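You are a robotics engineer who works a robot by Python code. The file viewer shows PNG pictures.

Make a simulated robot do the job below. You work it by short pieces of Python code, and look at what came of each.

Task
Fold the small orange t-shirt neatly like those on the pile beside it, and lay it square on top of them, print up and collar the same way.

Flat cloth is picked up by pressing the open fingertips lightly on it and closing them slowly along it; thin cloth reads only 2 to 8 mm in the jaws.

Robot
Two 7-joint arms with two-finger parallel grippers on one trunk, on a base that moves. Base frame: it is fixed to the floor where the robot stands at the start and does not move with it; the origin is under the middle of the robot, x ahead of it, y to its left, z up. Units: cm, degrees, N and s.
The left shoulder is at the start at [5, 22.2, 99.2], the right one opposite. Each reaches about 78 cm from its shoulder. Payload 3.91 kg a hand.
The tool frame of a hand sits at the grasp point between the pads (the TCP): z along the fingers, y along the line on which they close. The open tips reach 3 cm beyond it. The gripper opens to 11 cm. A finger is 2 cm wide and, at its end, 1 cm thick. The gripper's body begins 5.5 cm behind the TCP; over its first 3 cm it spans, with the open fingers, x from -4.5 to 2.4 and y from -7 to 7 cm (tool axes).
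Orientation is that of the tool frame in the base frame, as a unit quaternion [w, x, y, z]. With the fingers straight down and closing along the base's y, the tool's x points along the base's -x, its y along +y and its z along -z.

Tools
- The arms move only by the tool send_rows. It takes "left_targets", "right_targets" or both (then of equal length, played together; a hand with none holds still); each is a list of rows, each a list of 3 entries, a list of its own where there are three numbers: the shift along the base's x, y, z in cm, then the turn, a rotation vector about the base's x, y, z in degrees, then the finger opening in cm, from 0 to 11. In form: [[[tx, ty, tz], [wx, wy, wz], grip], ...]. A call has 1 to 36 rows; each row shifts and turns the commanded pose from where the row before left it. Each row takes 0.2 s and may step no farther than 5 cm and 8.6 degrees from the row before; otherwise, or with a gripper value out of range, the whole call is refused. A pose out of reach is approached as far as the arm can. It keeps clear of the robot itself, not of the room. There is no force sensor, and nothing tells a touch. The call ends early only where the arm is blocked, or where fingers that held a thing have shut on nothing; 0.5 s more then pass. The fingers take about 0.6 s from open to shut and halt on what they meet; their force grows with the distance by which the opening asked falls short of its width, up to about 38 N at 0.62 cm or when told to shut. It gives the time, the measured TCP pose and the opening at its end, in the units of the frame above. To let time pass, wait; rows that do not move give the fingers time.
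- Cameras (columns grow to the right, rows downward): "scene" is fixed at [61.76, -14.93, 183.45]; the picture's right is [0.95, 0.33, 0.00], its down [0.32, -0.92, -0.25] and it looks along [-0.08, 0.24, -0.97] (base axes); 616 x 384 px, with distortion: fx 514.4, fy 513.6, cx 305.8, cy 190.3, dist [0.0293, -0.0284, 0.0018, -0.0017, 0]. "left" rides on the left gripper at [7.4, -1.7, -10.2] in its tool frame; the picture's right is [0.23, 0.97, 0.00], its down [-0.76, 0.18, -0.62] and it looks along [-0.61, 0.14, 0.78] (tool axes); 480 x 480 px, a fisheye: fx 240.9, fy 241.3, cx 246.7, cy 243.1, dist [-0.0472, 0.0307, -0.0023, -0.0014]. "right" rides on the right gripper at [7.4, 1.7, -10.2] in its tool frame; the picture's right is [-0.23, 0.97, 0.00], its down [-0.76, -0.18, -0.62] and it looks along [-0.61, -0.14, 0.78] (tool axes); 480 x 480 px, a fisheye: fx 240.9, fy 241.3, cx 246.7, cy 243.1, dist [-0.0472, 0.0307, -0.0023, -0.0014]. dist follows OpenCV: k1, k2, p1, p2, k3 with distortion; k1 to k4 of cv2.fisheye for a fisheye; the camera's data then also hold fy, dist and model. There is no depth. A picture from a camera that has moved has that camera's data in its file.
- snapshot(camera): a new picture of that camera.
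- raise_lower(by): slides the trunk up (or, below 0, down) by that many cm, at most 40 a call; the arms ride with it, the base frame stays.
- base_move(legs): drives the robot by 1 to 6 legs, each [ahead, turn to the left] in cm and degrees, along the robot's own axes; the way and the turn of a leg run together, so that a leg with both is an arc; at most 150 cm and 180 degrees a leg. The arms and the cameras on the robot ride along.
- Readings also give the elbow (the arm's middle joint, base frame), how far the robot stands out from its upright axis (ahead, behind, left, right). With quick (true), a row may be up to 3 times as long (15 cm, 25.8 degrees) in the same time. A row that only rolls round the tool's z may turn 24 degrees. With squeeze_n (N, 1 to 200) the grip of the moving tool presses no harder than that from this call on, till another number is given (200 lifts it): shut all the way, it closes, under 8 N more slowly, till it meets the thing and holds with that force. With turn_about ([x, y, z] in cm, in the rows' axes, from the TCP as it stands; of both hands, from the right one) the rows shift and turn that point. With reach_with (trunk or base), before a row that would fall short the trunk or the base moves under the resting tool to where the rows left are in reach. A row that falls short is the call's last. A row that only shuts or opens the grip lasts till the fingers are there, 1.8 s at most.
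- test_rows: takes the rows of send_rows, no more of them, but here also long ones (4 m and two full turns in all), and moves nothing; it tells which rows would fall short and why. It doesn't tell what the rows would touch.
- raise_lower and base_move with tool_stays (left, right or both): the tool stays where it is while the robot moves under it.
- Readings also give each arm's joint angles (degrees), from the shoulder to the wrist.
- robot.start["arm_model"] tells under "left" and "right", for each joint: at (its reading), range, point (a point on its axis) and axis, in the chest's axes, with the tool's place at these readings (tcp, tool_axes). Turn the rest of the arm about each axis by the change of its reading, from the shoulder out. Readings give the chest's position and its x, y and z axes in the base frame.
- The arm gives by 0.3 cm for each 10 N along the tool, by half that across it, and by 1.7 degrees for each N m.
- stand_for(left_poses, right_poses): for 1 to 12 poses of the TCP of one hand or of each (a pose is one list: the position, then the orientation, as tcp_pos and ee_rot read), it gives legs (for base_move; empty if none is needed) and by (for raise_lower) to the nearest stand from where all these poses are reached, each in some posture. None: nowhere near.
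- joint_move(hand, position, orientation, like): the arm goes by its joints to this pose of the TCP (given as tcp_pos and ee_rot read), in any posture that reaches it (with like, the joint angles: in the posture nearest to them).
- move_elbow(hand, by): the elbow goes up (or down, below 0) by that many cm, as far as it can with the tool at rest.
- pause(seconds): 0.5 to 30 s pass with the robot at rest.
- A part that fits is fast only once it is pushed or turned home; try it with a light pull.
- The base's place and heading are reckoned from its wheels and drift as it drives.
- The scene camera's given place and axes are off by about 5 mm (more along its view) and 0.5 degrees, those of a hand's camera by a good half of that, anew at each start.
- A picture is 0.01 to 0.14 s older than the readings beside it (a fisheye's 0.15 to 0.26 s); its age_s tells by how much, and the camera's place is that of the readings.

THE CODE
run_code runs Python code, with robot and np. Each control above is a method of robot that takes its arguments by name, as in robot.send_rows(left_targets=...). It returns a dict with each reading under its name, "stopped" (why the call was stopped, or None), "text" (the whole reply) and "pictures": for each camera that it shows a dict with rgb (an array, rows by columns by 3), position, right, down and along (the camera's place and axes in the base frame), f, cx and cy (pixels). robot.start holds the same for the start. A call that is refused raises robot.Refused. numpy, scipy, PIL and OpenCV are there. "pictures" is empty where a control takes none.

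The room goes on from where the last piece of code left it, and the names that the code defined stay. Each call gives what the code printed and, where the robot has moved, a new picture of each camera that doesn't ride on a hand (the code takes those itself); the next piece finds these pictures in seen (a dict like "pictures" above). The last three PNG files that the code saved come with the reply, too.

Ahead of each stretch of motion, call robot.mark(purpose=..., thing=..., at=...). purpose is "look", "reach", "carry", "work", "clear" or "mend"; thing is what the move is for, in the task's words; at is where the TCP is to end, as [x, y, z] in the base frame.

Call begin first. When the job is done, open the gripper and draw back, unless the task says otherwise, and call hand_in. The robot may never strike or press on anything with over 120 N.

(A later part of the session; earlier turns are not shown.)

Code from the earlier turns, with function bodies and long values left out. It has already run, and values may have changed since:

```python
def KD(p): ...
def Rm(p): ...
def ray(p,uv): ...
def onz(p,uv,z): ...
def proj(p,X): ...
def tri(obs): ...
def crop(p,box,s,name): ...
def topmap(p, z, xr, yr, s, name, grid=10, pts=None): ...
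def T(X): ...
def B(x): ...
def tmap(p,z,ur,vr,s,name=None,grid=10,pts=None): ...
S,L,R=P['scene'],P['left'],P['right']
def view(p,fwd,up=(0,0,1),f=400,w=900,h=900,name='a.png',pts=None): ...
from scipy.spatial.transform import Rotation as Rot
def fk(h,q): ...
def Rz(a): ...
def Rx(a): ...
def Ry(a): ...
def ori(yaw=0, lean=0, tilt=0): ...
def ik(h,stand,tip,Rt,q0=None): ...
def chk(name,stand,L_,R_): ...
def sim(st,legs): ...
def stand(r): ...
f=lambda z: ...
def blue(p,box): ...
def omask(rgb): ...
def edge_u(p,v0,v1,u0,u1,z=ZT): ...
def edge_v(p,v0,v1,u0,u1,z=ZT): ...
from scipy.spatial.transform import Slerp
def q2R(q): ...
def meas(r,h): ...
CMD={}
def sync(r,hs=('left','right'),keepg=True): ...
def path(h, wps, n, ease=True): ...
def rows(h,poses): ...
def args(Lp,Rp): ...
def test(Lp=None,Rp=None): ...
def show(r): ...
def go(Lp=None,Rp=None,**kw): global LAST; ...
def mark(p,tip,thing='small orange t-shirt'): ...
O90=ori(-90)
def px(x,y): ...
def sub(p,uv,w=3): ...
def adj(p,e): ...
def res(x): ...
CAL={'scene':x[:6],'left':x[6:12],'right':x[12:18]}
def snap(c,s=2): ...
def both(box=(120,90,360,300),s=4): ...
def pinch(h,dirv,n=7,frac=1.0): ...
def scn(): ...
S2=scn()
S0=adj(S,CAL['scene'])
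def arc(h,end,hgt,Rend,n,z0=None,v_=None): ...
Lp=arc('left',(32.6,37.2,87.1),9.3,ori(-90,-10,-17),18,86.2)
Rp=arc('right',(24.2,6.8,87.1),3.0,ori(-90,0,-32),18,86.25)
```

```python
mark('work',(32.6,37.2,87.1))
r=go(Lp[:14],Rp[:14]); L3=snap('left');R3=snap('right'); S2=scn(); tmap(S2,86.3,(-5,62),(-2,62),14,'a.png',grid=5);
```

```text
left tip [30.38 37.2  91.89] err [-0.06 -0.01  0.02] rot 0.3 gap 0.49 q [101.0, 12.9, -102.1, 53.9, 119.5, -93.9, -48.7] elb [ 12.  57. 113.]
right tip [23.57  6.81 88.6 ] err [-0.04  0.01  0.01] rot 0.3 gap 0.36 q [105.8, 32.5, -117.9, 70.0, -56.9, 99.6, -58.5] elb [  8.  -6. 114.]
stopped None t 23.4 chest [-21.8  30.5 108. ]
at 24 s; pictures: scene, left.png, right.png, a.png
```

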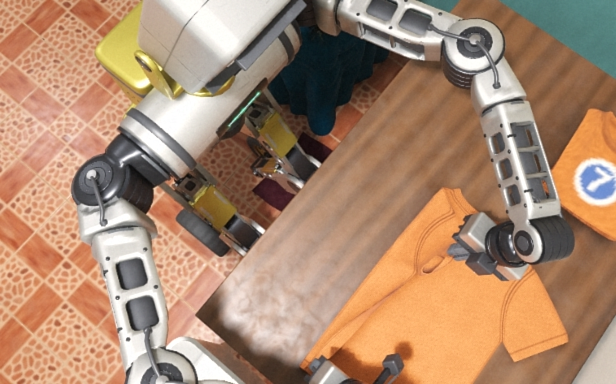

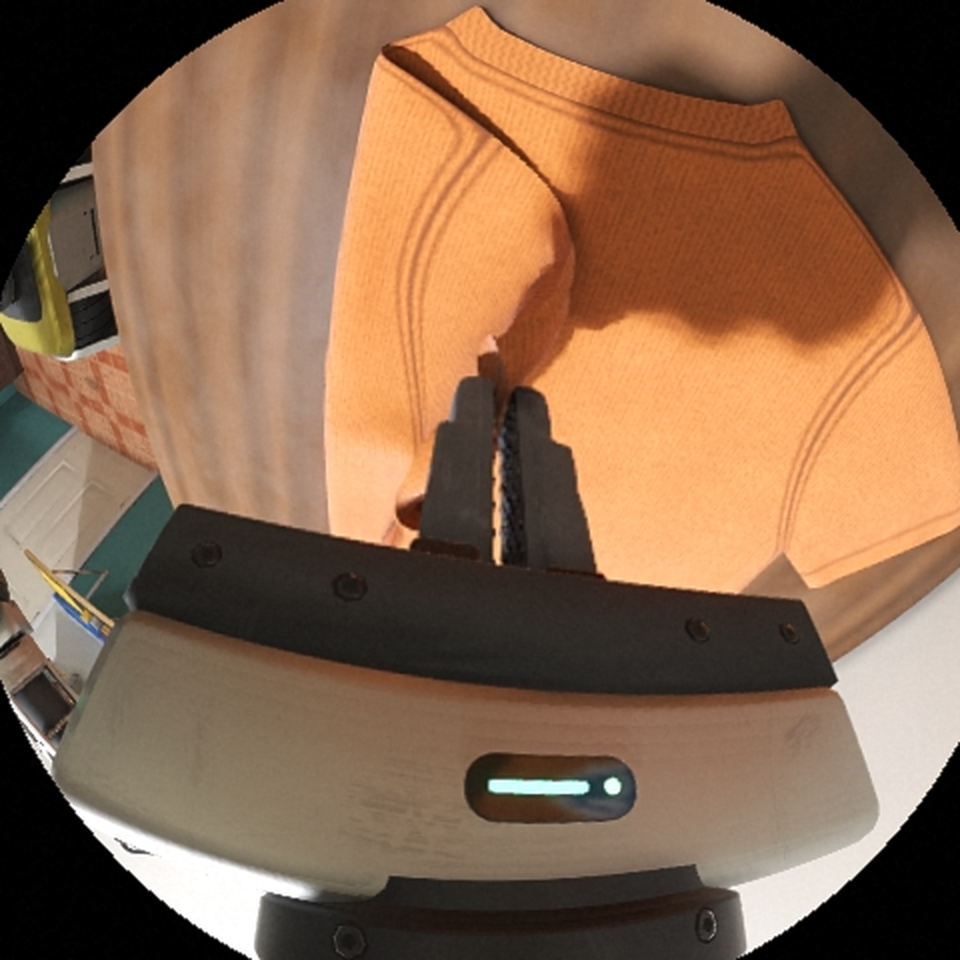

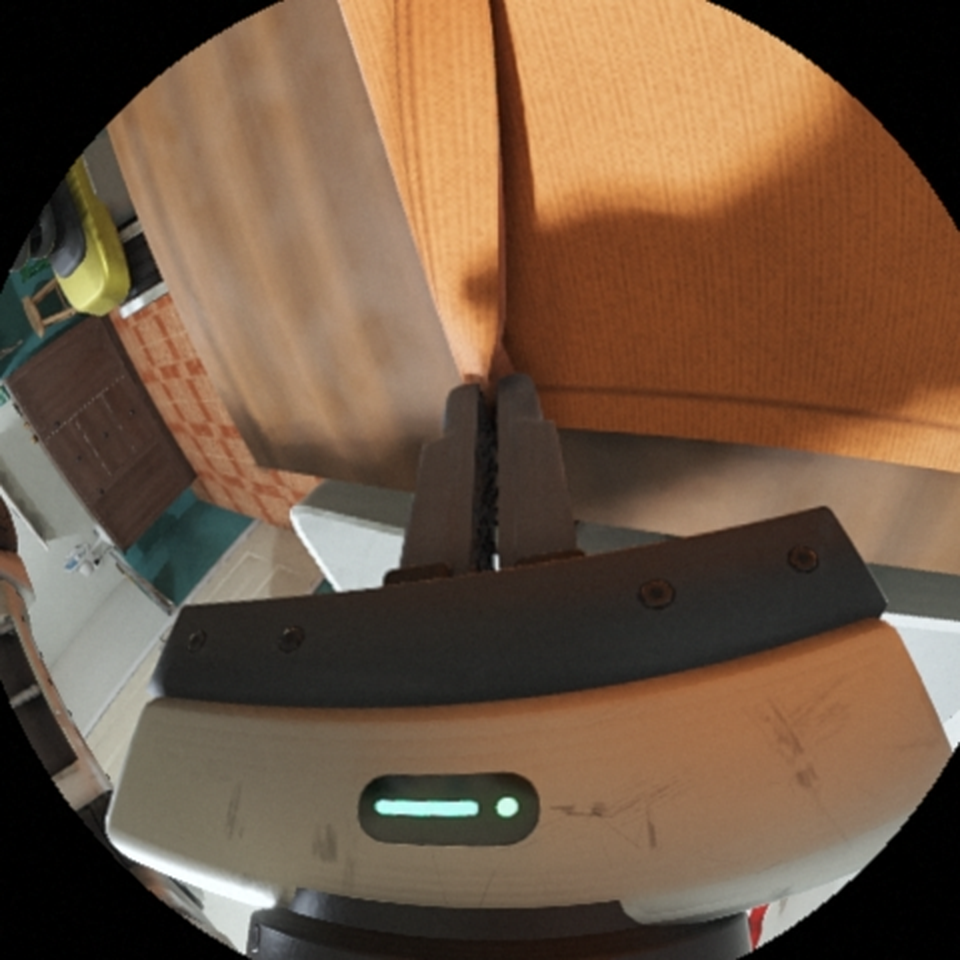

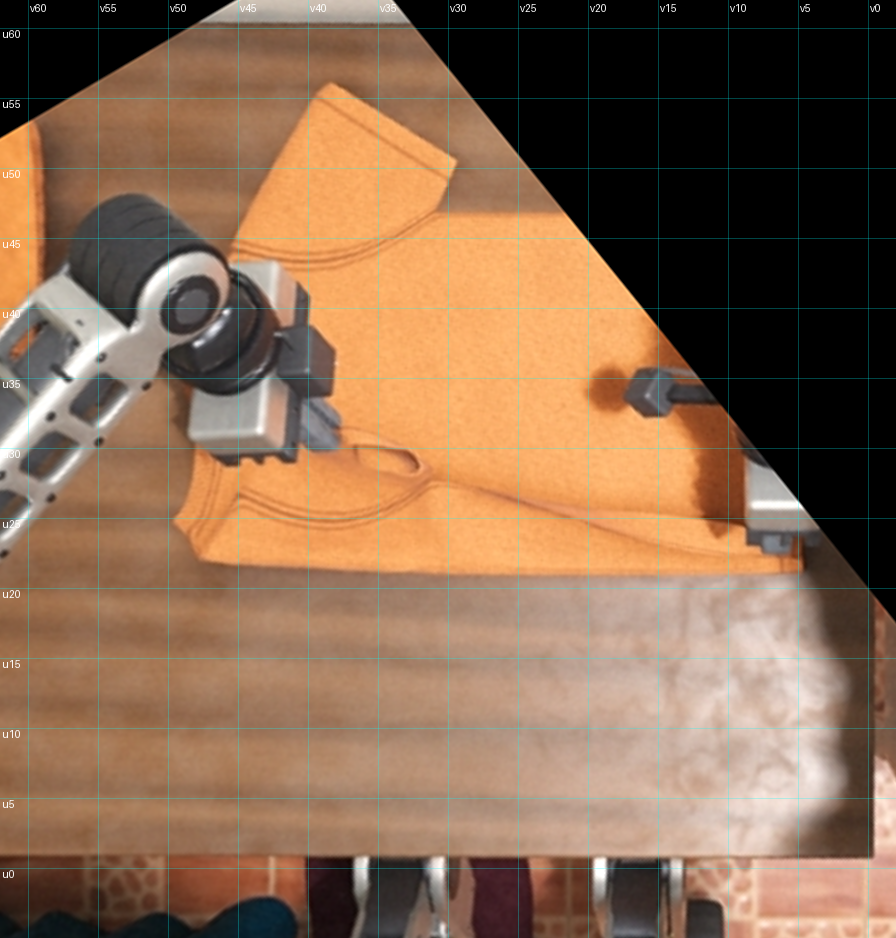

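```python
OLe=ori(-90,-10,-17); ORe=ori(-90,0,-32)
Lp=path('left',[(.5,(32.0,37.2,89.2),OLe,0),(1,(32.8,37.2,87.1),OLe,0)],4,ease=False)
Rp=path('right',[(1,(24.6,6.8,87.1),ORe,0)],4,ease=False)
# opening: the trailing finger stays, the leading one goes on
def opn(h,lead,g1,n,keep_low=True):
    t,Rr,g=CMD[h] if isinstance(h,str) else h; out=[]
    y=Rr[:,1]*np.sign(Rr[:,1]@np.array(lead,float))
    for i in range(1,n+1):
        gi=0.4+(g1-0.4)*i/n; d=y*(gi-0.4)/2; d[2]=abs(d[2]); out.append((t+d,Rr,gi))
    return out
Lp+=opn(Lp[-1],(1,0,0),2.6,3); Rp+=opn(Rp[-1],(1,0,0),2.6,3)
r=go(Lp,Rp); L3,R3=both(); S2=scn(); tmap(S2,86.3,(10,50),(-2,55),16,'a.png',grid=5);
```

```text
left tip [33.75 37.15 87.47] err [-0.1  -0.05  0.04] rot 0.1 gap 2.64 q [92.6, 0.4, -101.5, 24.5, 117.7, -99.0, -63.6] elb [ 13.  51. 109.]
right tip [25.53  6.76 87.64] err [-0.   -0.04 -0.05] rot 0.1 gap 2.64 q [100.1, 24.8, -117.8, 53.0, -55.3, 106.7, -66.0] elb [ 10.  -3. 112.]
stopped None t 25.5 chest [-21.9  30.5 108. ]
at 26 s; pictures: scene, hands.png, a.png
```

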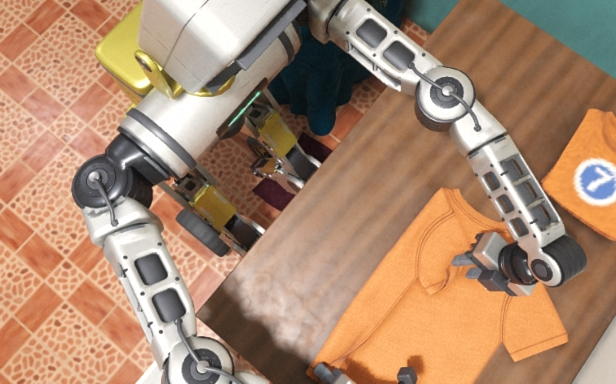

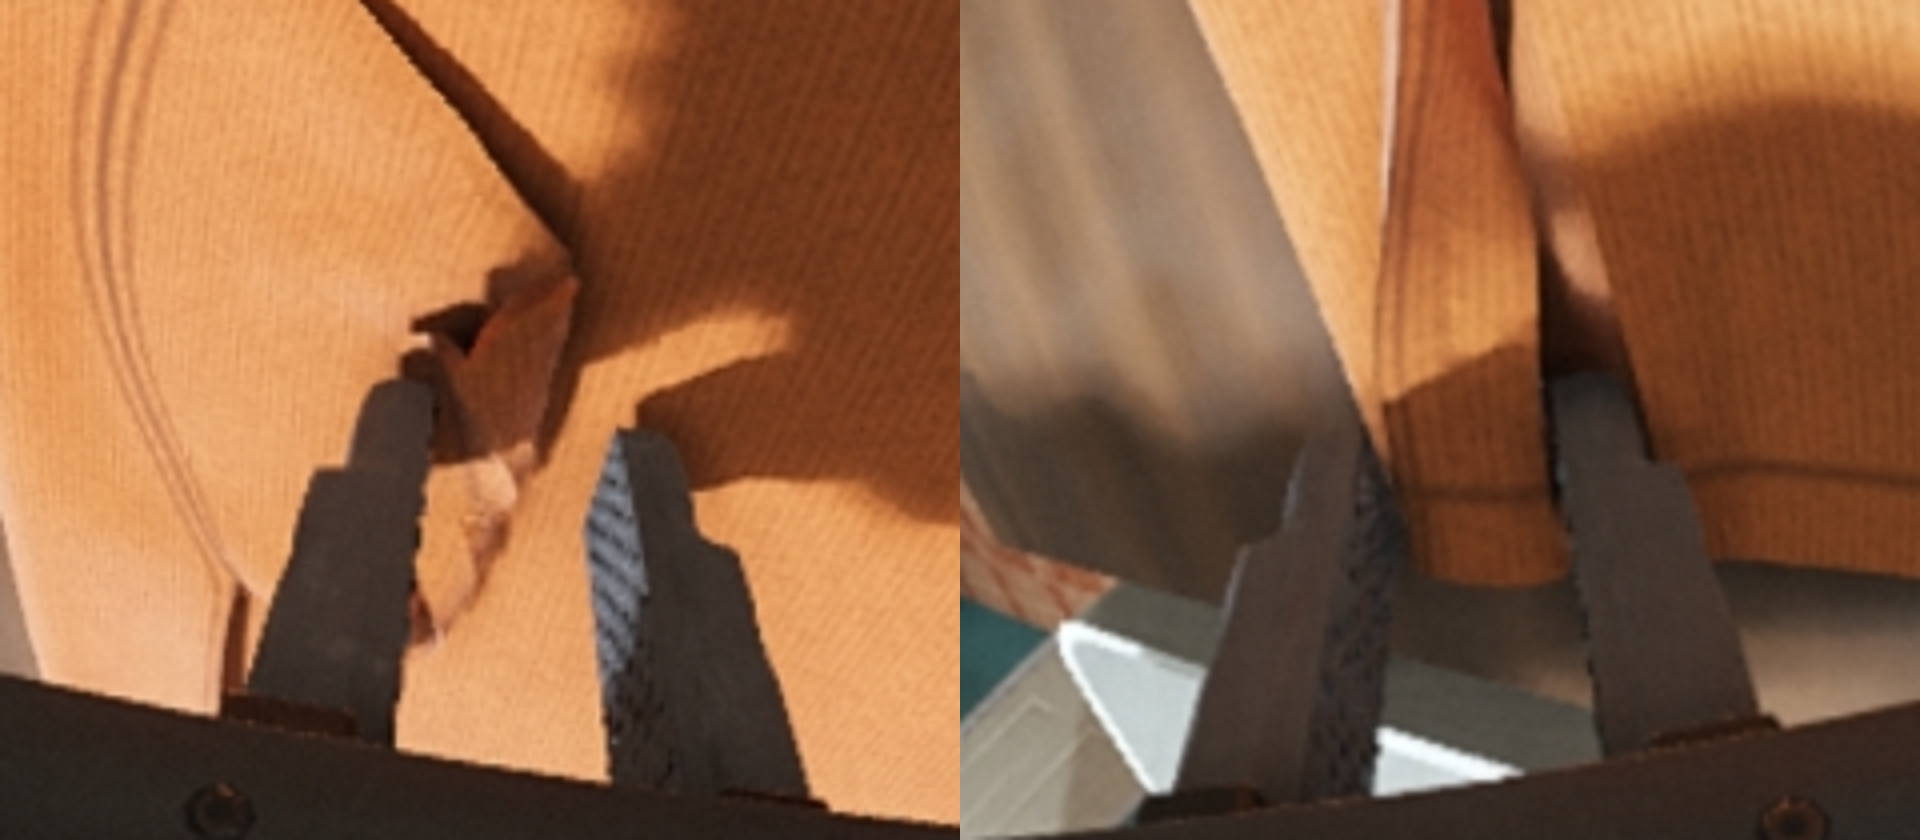

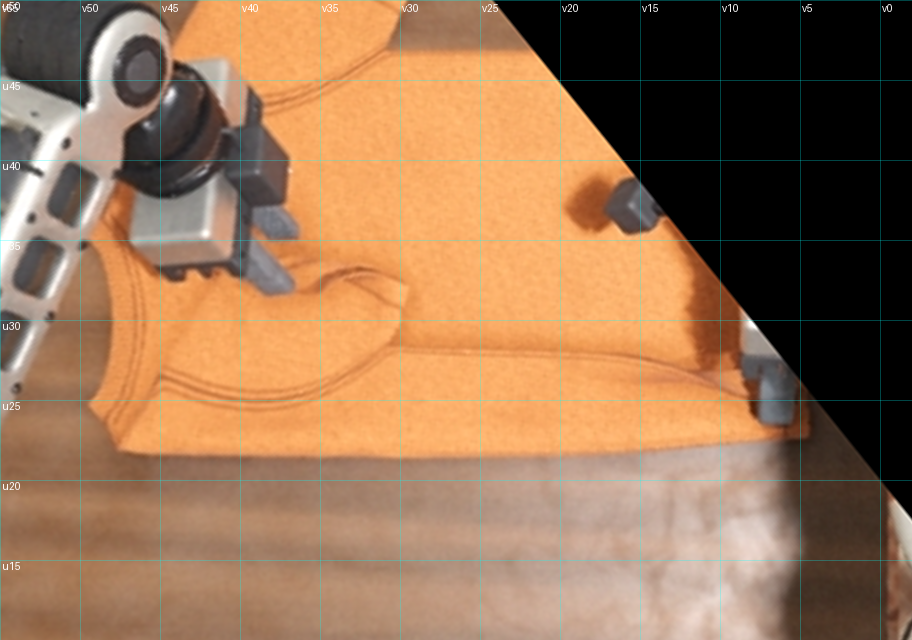

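```python
mark('clear',(40,37.2,94))
Lp=path('left',[(.2,(34.2,37.2,87.0),ori(-90,-10,-7),2.6),(.62,(39.3,37.2,87.0),ori(-90,-10,3),2.6),(1,(41,37.2,94),ori(-90,-10,9),2.6)],12,ease=False)
Rp=path('right',[(.62,(30.5,6.8,87.8),ori(-90,0,-15),2.6),(1,(33,6.8,94),ori(-90,0,-3),2.6)],12,ease=False)
test(Lp,Rp)
r=go(Lp,Rp); L3=snap('left');R3=snap('right'); S2=scn(); tmap(S2,86.3,(10,60),(-2,55),16,'a.png',grid=5);
```

```text
every row is in reach
left tip [41.02 37.19 94.07] err [ 0.02 -0.01  0.07] rot 0.1 gap 2.64 q [102.2, 8.4, -101.9, 41.8, 109.2, -79.5, -58.3] elb [ 12.  55. 114.]
right tip [32.92  6.72 93.99] err [-0.08 -0.08 -0.01] rot 0.2 gap 2.64 q [112.6, 30.3, -116.7, 64.3, -64.5, 88.5, -61.7] elb [  8.  -5. 117.]
stopped None t 28.5 chest [-21.8  30.5 107.9]
at 28 s; pictures: scene, left.png, right.png, a.png
```

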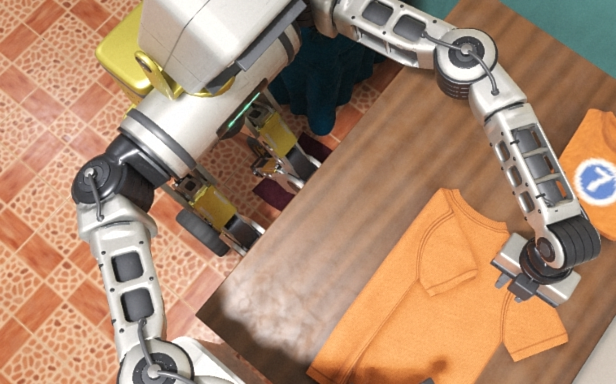

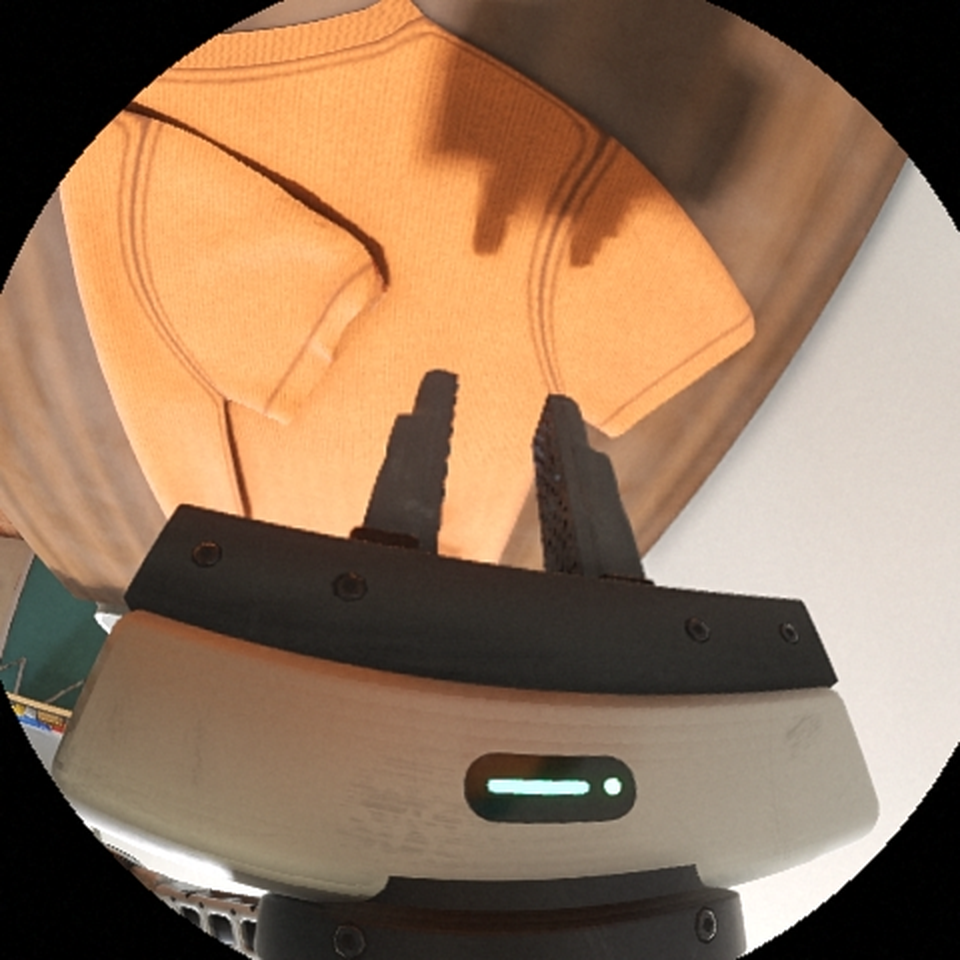

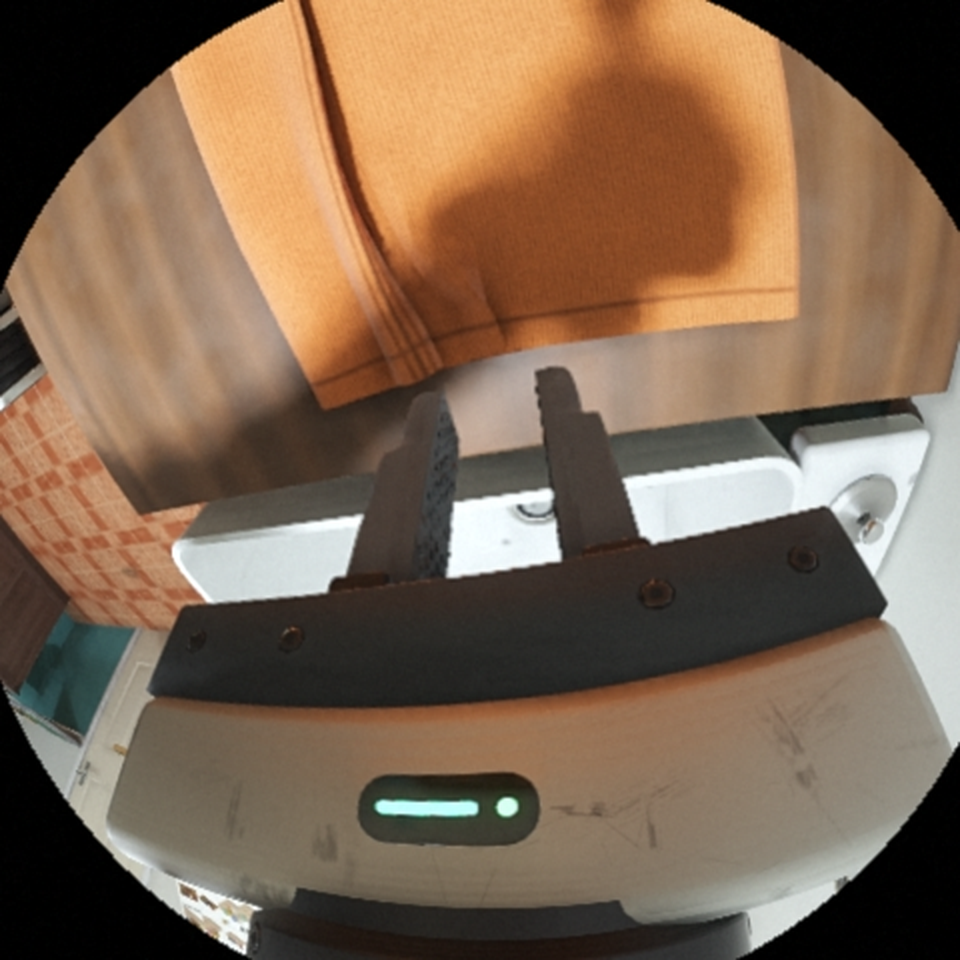

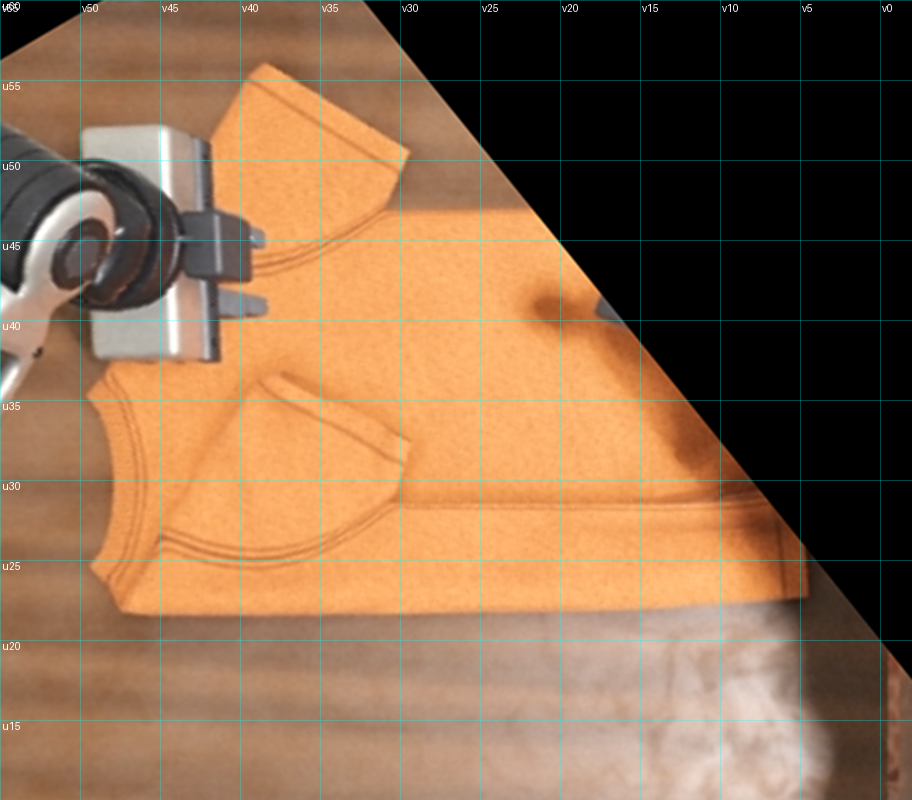

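```python
tmap(R3,86.2,(15,55),(-2,25),20,'b.png',grid=5)
print('far edge',edge_u(R3,6,9,45,49,86.2),edge_u(R3,14,17,45,49,86.2),'hem',edge_v(R3,3,6,42,45,86.2),edge_v(R3,3,6,33,36,86.2),'near fold',edge_u(R3,6,9,20,24.5,86.3))
print('far sleeve',T(onz(L3,[px(755,336),px(613,437)],86.2)).round(2))
mark('reach',(52.6,37,90))
r=robot.base_move(legs=[[9.8,-9.6]],tool_stays='both'); print(r['stopped'],stand(r)); show(r); LAST=r
```

```text
far edge 47.36 47.36 hem 5.1 5.15 near fold 22.1
far sleeve [[56.3  38.64 86.2 ]
 [50.77 29.67 86.2 ]]
None [-12.2303262   29.79687681 -10.2711945 ]
left tip [41.19 37.   94.01] err [ 0.19 -0.2   0.01] rot 0.2 gap 2.64 q [112.3, 41.6, -107.4, 94.7, 103.3, -73.5, -30.3] elb [ 22.  65. 116.]
right tip [33.04  6.5  93.95] err [ 0.04 -0.3  -0.05] rot 0.5 gap 2.64 q [116.7, 29.2, -115.2, 85.5, -63.9, 83.5, -50.6] elb [ 11. -10. 120.]
stopped None t 31.3 chest [-11.9  29.7 108.2]
at 31 s; pictures: scene, b.png
```

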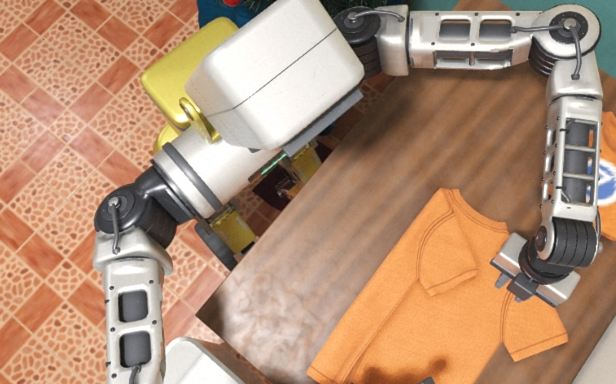

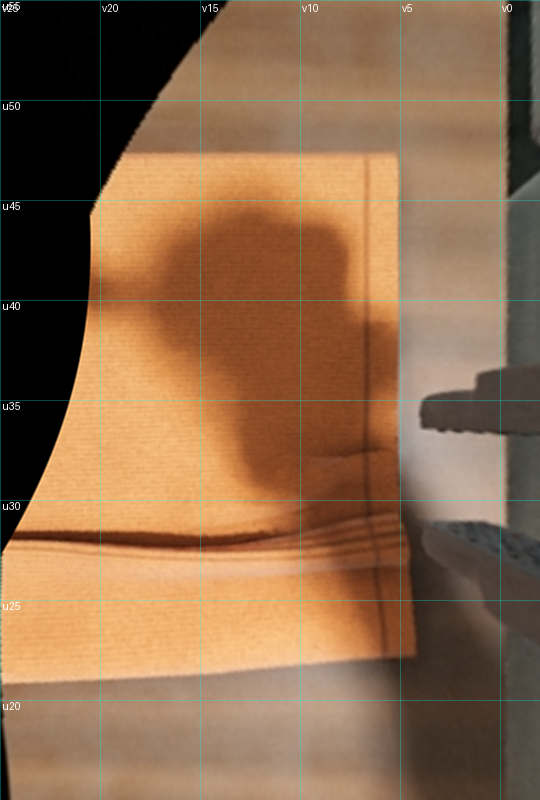

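```python
sync(r)
L4=snap('left');R4=snap('right',0)
print('far edge',edge_u(R4,6,9,45,49,86.2),edge_u(R4,14,17,45,49,86.2),'hem',edge_v(R4,3,6,42,45,86.2))
print('far sleeve',T(onz(L4,[sub(L4,px(755,336)),sub(L4,px(613,437))],86.2)).round(2))
tmap(L4,86.1,(15,65),(15,60),16,'a.png',grid=5)
OLf=ori(-90,-8,0)
Lp=path('left',[(.65,(52.3,37.1,88.5),OLf,3.2),(1,(52.6,37.1,86.0),OLf,3.2)],11); Rp=path('right',[(.65,(44.7,7,88.5),O90,3.2),(1,(45,7,86.0),O90,3.2)],11)
test(Lp,Rp)
```

```text
far edge 47.42 47.47 hem 4.81
far sleeve [[56.27 38.66 86.2 ]
 [50.9  29.55 86.2 ]]
every row is in reach
at 31 s; pictures: scene, left.png, a.png
```

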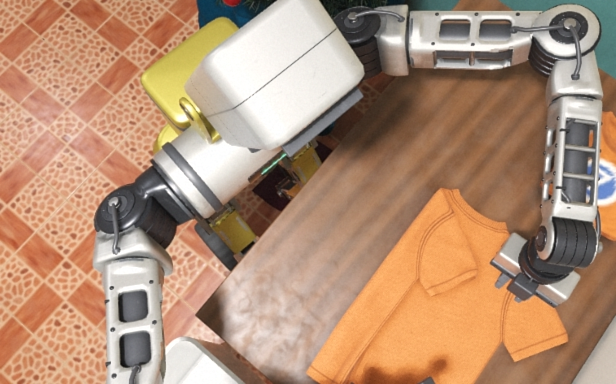

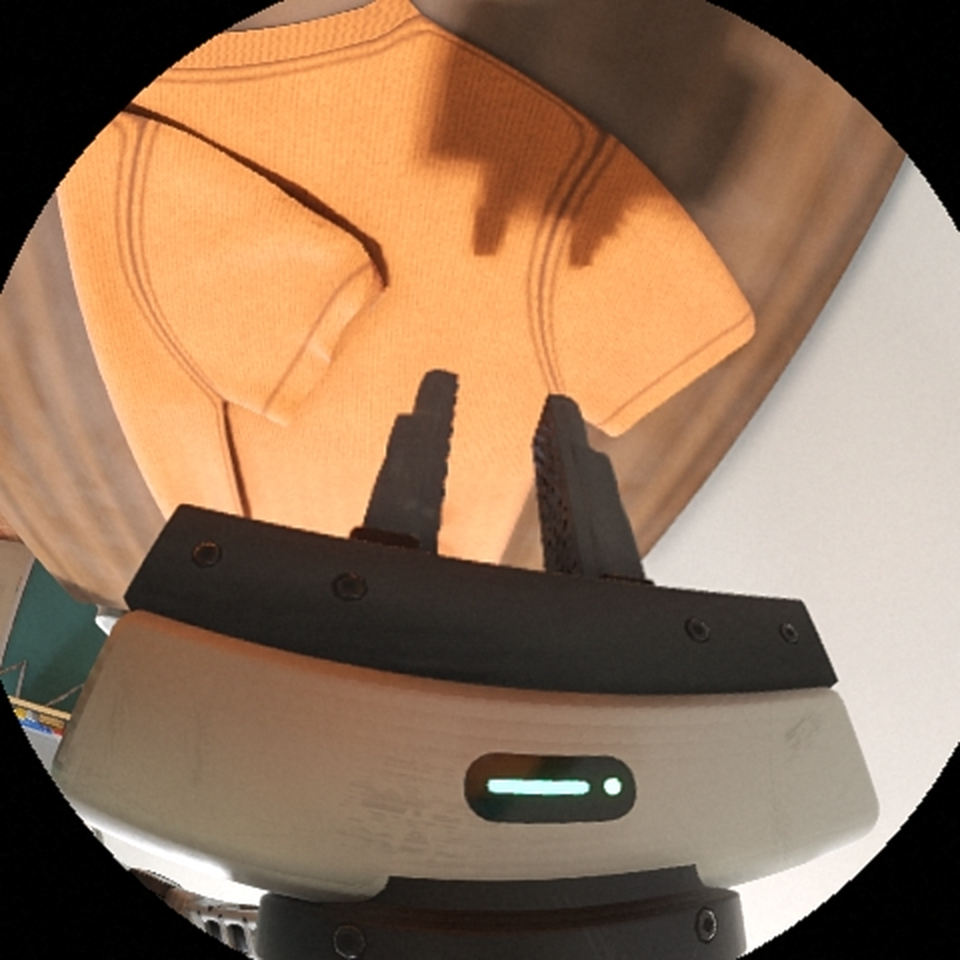

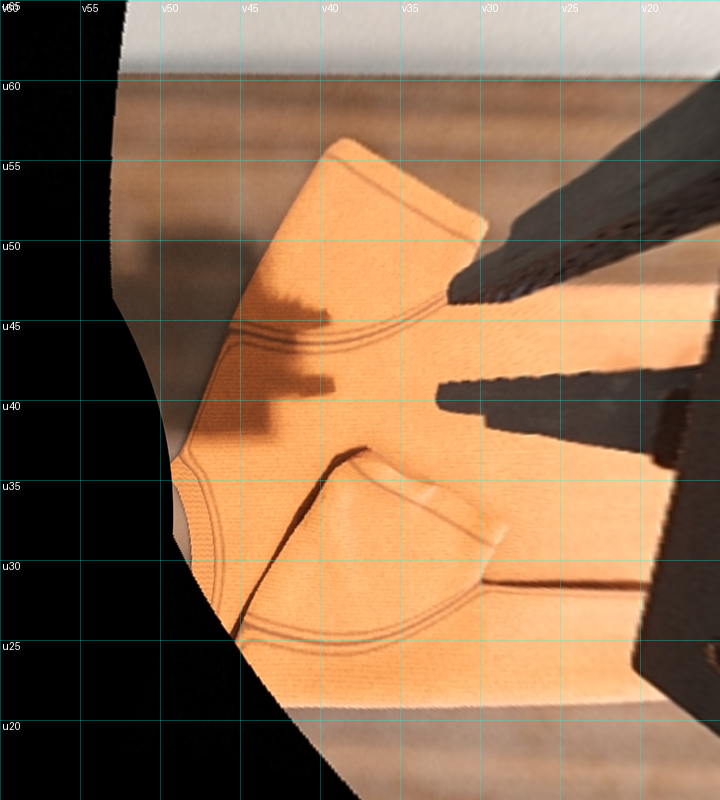

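```python
OLf=ori(-90,-6,0)
Lp=path('left',[(.65,(52.3,37.1,88.5),OLf,3.2),(1,(52.7,37.1,86.03),OLf,3.2)],11); Rp=path('right',[(.65,(44.7,6.9,88.5),O90,3.2),(1,(45.1,6.8,86.0),O90,3.2)],11)
mark('reach',(52.7,37.1,86))
r=go(Lp,Rp); L3,R3=both()
```

```text
left tip [52.71 37.11 86.26] err [0.01 0.01 0.23] rot 0.2 gap 3.23 q [94.0, 16.1, -103.7, 36.1, 107.9, -82.7, -61.2] elb [ 27.  52. 110.]
right tip [45.05  6.81 86.31] err [-0.05  0.01  0.31] rot 0.2 gap 3.23 q [98.6, 9.0, -114.1, 42.4, -67.2, 81.4, -70.1] elb [ 18.  -1. 112.]
stopped None t 33.7 chest [-12.   29.7 108.2]
at 34 s; pictures: scene, hands.png
```

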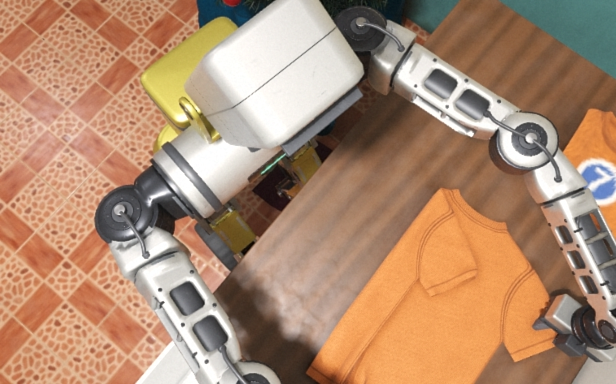

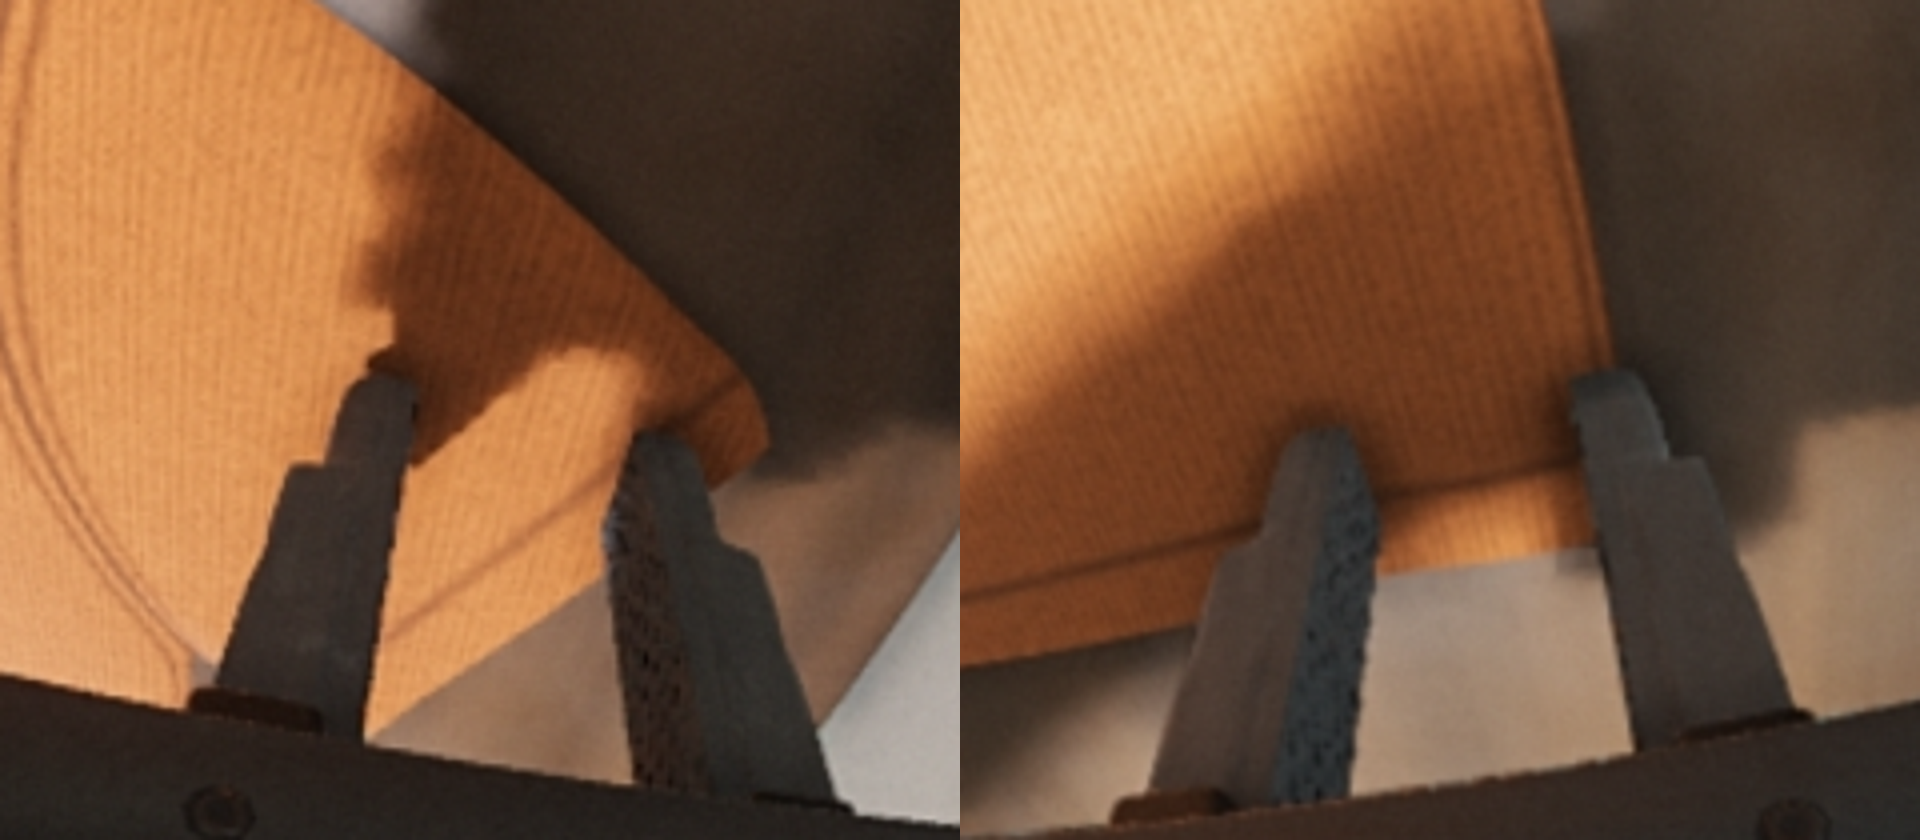

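```python
def pinch(h,dirv,n=7,gend=0.4,lead=0.8):
    t,Rr,g=CMD[h]; out=[]
    for i in range(0,n+1):
        gi=g*(1-i/n); gl=g*(1-(i+lead)/n); out.append((t+np.array(dirv,float)*(g-max(gl,gend))/2,Rr,gi))
    return out
mark('work',(51.3,37.1,86))
r=go(pinch('left',(-1,0,0)),pinch('right',(-1,0,0))); L3,R3=both(); S2=scn(); tmap(S2,86.3,(10,60),(-2,55),16,'a.png',grid=5)
print('near fold',[edge_u(S2,v,v+2,19.5,24.5,86.5) for v in (6,12,20,30,40,44)],'far',edge_u(S2,23,28,45,49,86.2))
```

```text
left tip [51.31 37.09 86.26] err [ 0.01 -0.01  0.23] rot 0.1 gap 0.3 q [96.2, 20.0, -106.7, 45.5, 109.5, -80.4, -56.7] elb [ 26.  54. 111.]
right tip [43.75  6.82 86.31] err [0.05 0.02 0.31] rot 0.4 gap 0.36 q [100.1, 12.2, -114.5, 49.8, -67.9, 80.2, -66.4] elb [ 17.  -3. 112.]
stopped None t 36.1 chest [-12.   29.7 108.2]
near fold [np.float64(22.36), np.float64(22.02), np.float64(21.83), np.float64(21.8), np.float64(21.88), np.float64(21.9)] far 47.2
at 36 s; pictures: scene, hands.png, a.png
```

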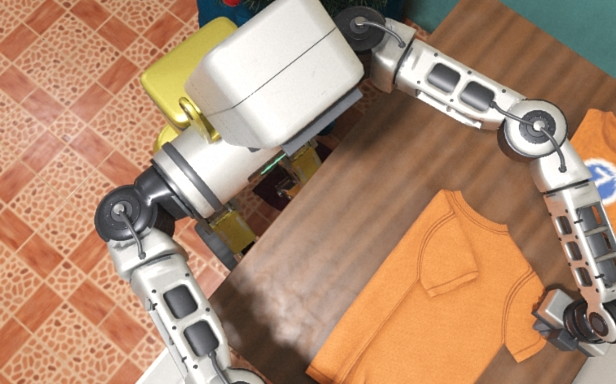

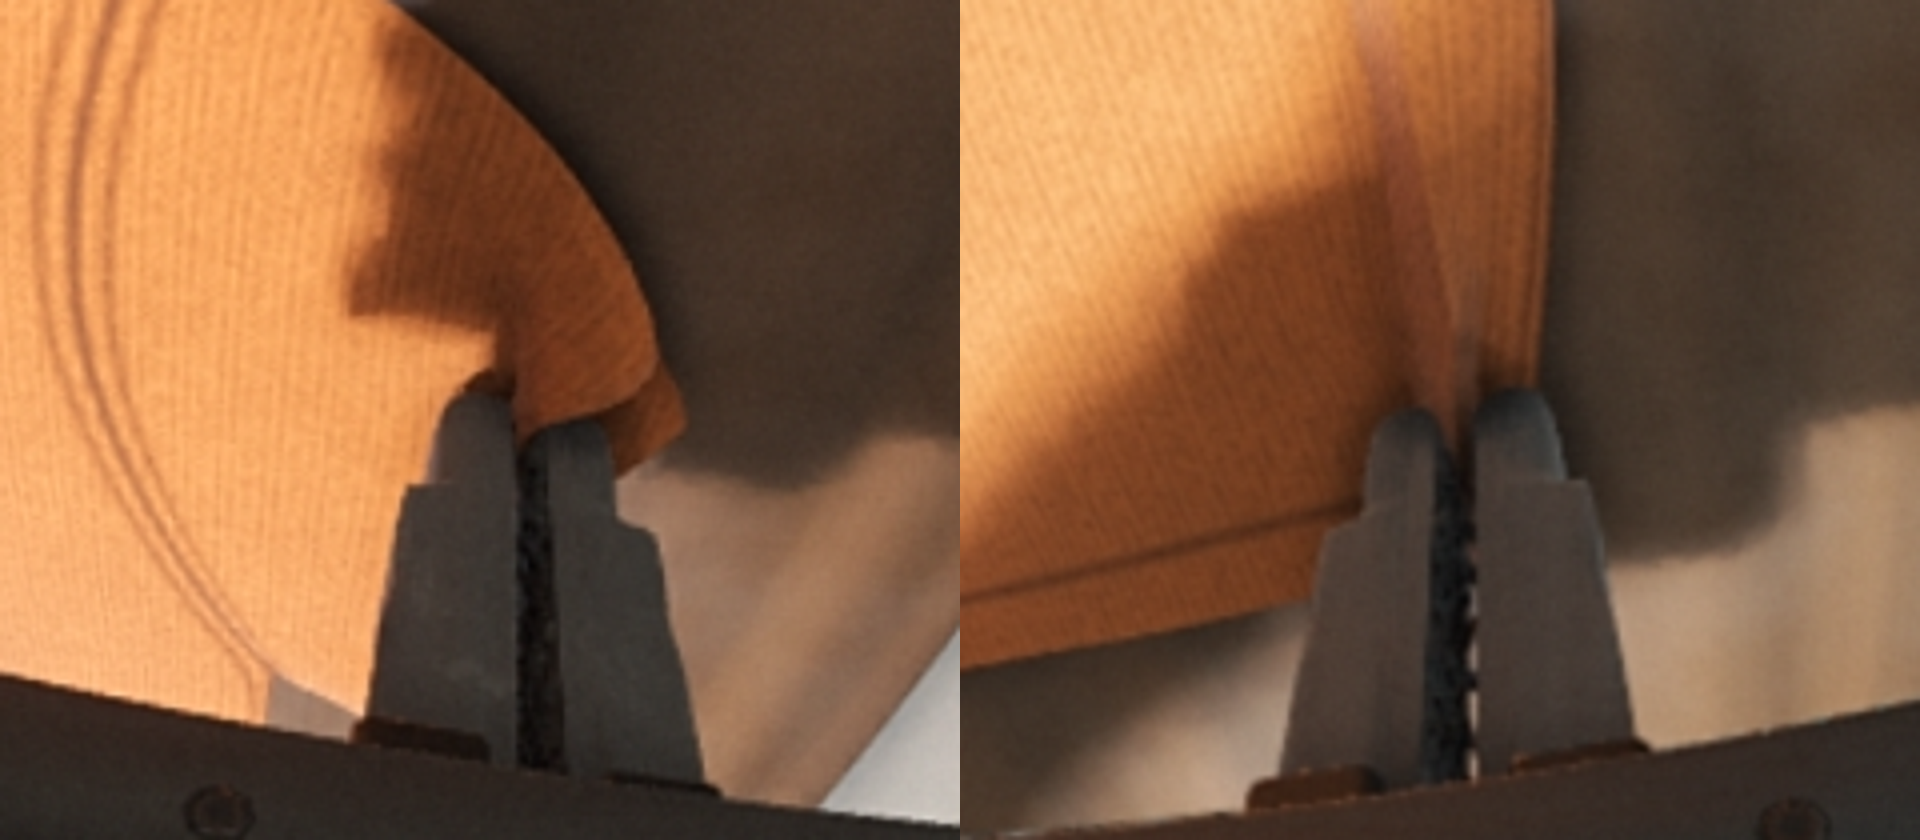

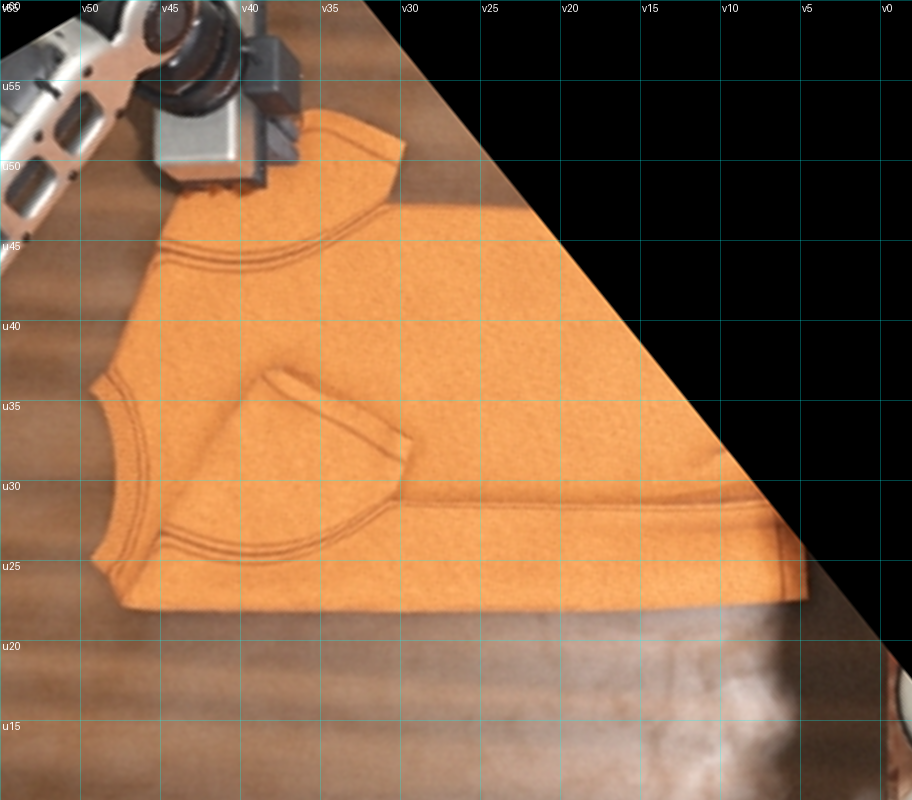

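```python
OLe=ori(-90,-4,22); ORe=ori(-90,0,35)
Lp=arc('left',(28.1,37.1,87.6),9.3,OLe,18,86.26); Rp=arc('right',(35.9,6.8,87.4),3.6,ORe,18,86.3)
test(Lp,Rp)
mark('work',(28.1,37.1,87.6))
r=go(Lp,Rp); L3=snap('left');R3=snap('right'); S2=scn(); tmap(S2,86.5,(10,60),(-2,55),16,'a.png',grid=5);
```

```text
every row is in reach
left tip [28.12 37.06 87.59] err [ 0.02 -0.04 -0.01] rot 0.3 gap 0.3 q [114.5, 44.4, -116.3, 135.4, 72.9, -71.3, 12.8] elb [ 21.  66. 117.]
right tip [35.94  6.85 87.38] err [ 0.04  0.05 -0.02] rot 0.3 gap 0.36 q [113.9, 40.0, -124.3, 116.1, -118.5, 52.8, -11.5] elb [  8. -15. 117.]
stopped None t 40.1 chest [-11.9  29.6 108.2]
at 41 s; pictures: scene, left.png, right.png, a.png
```

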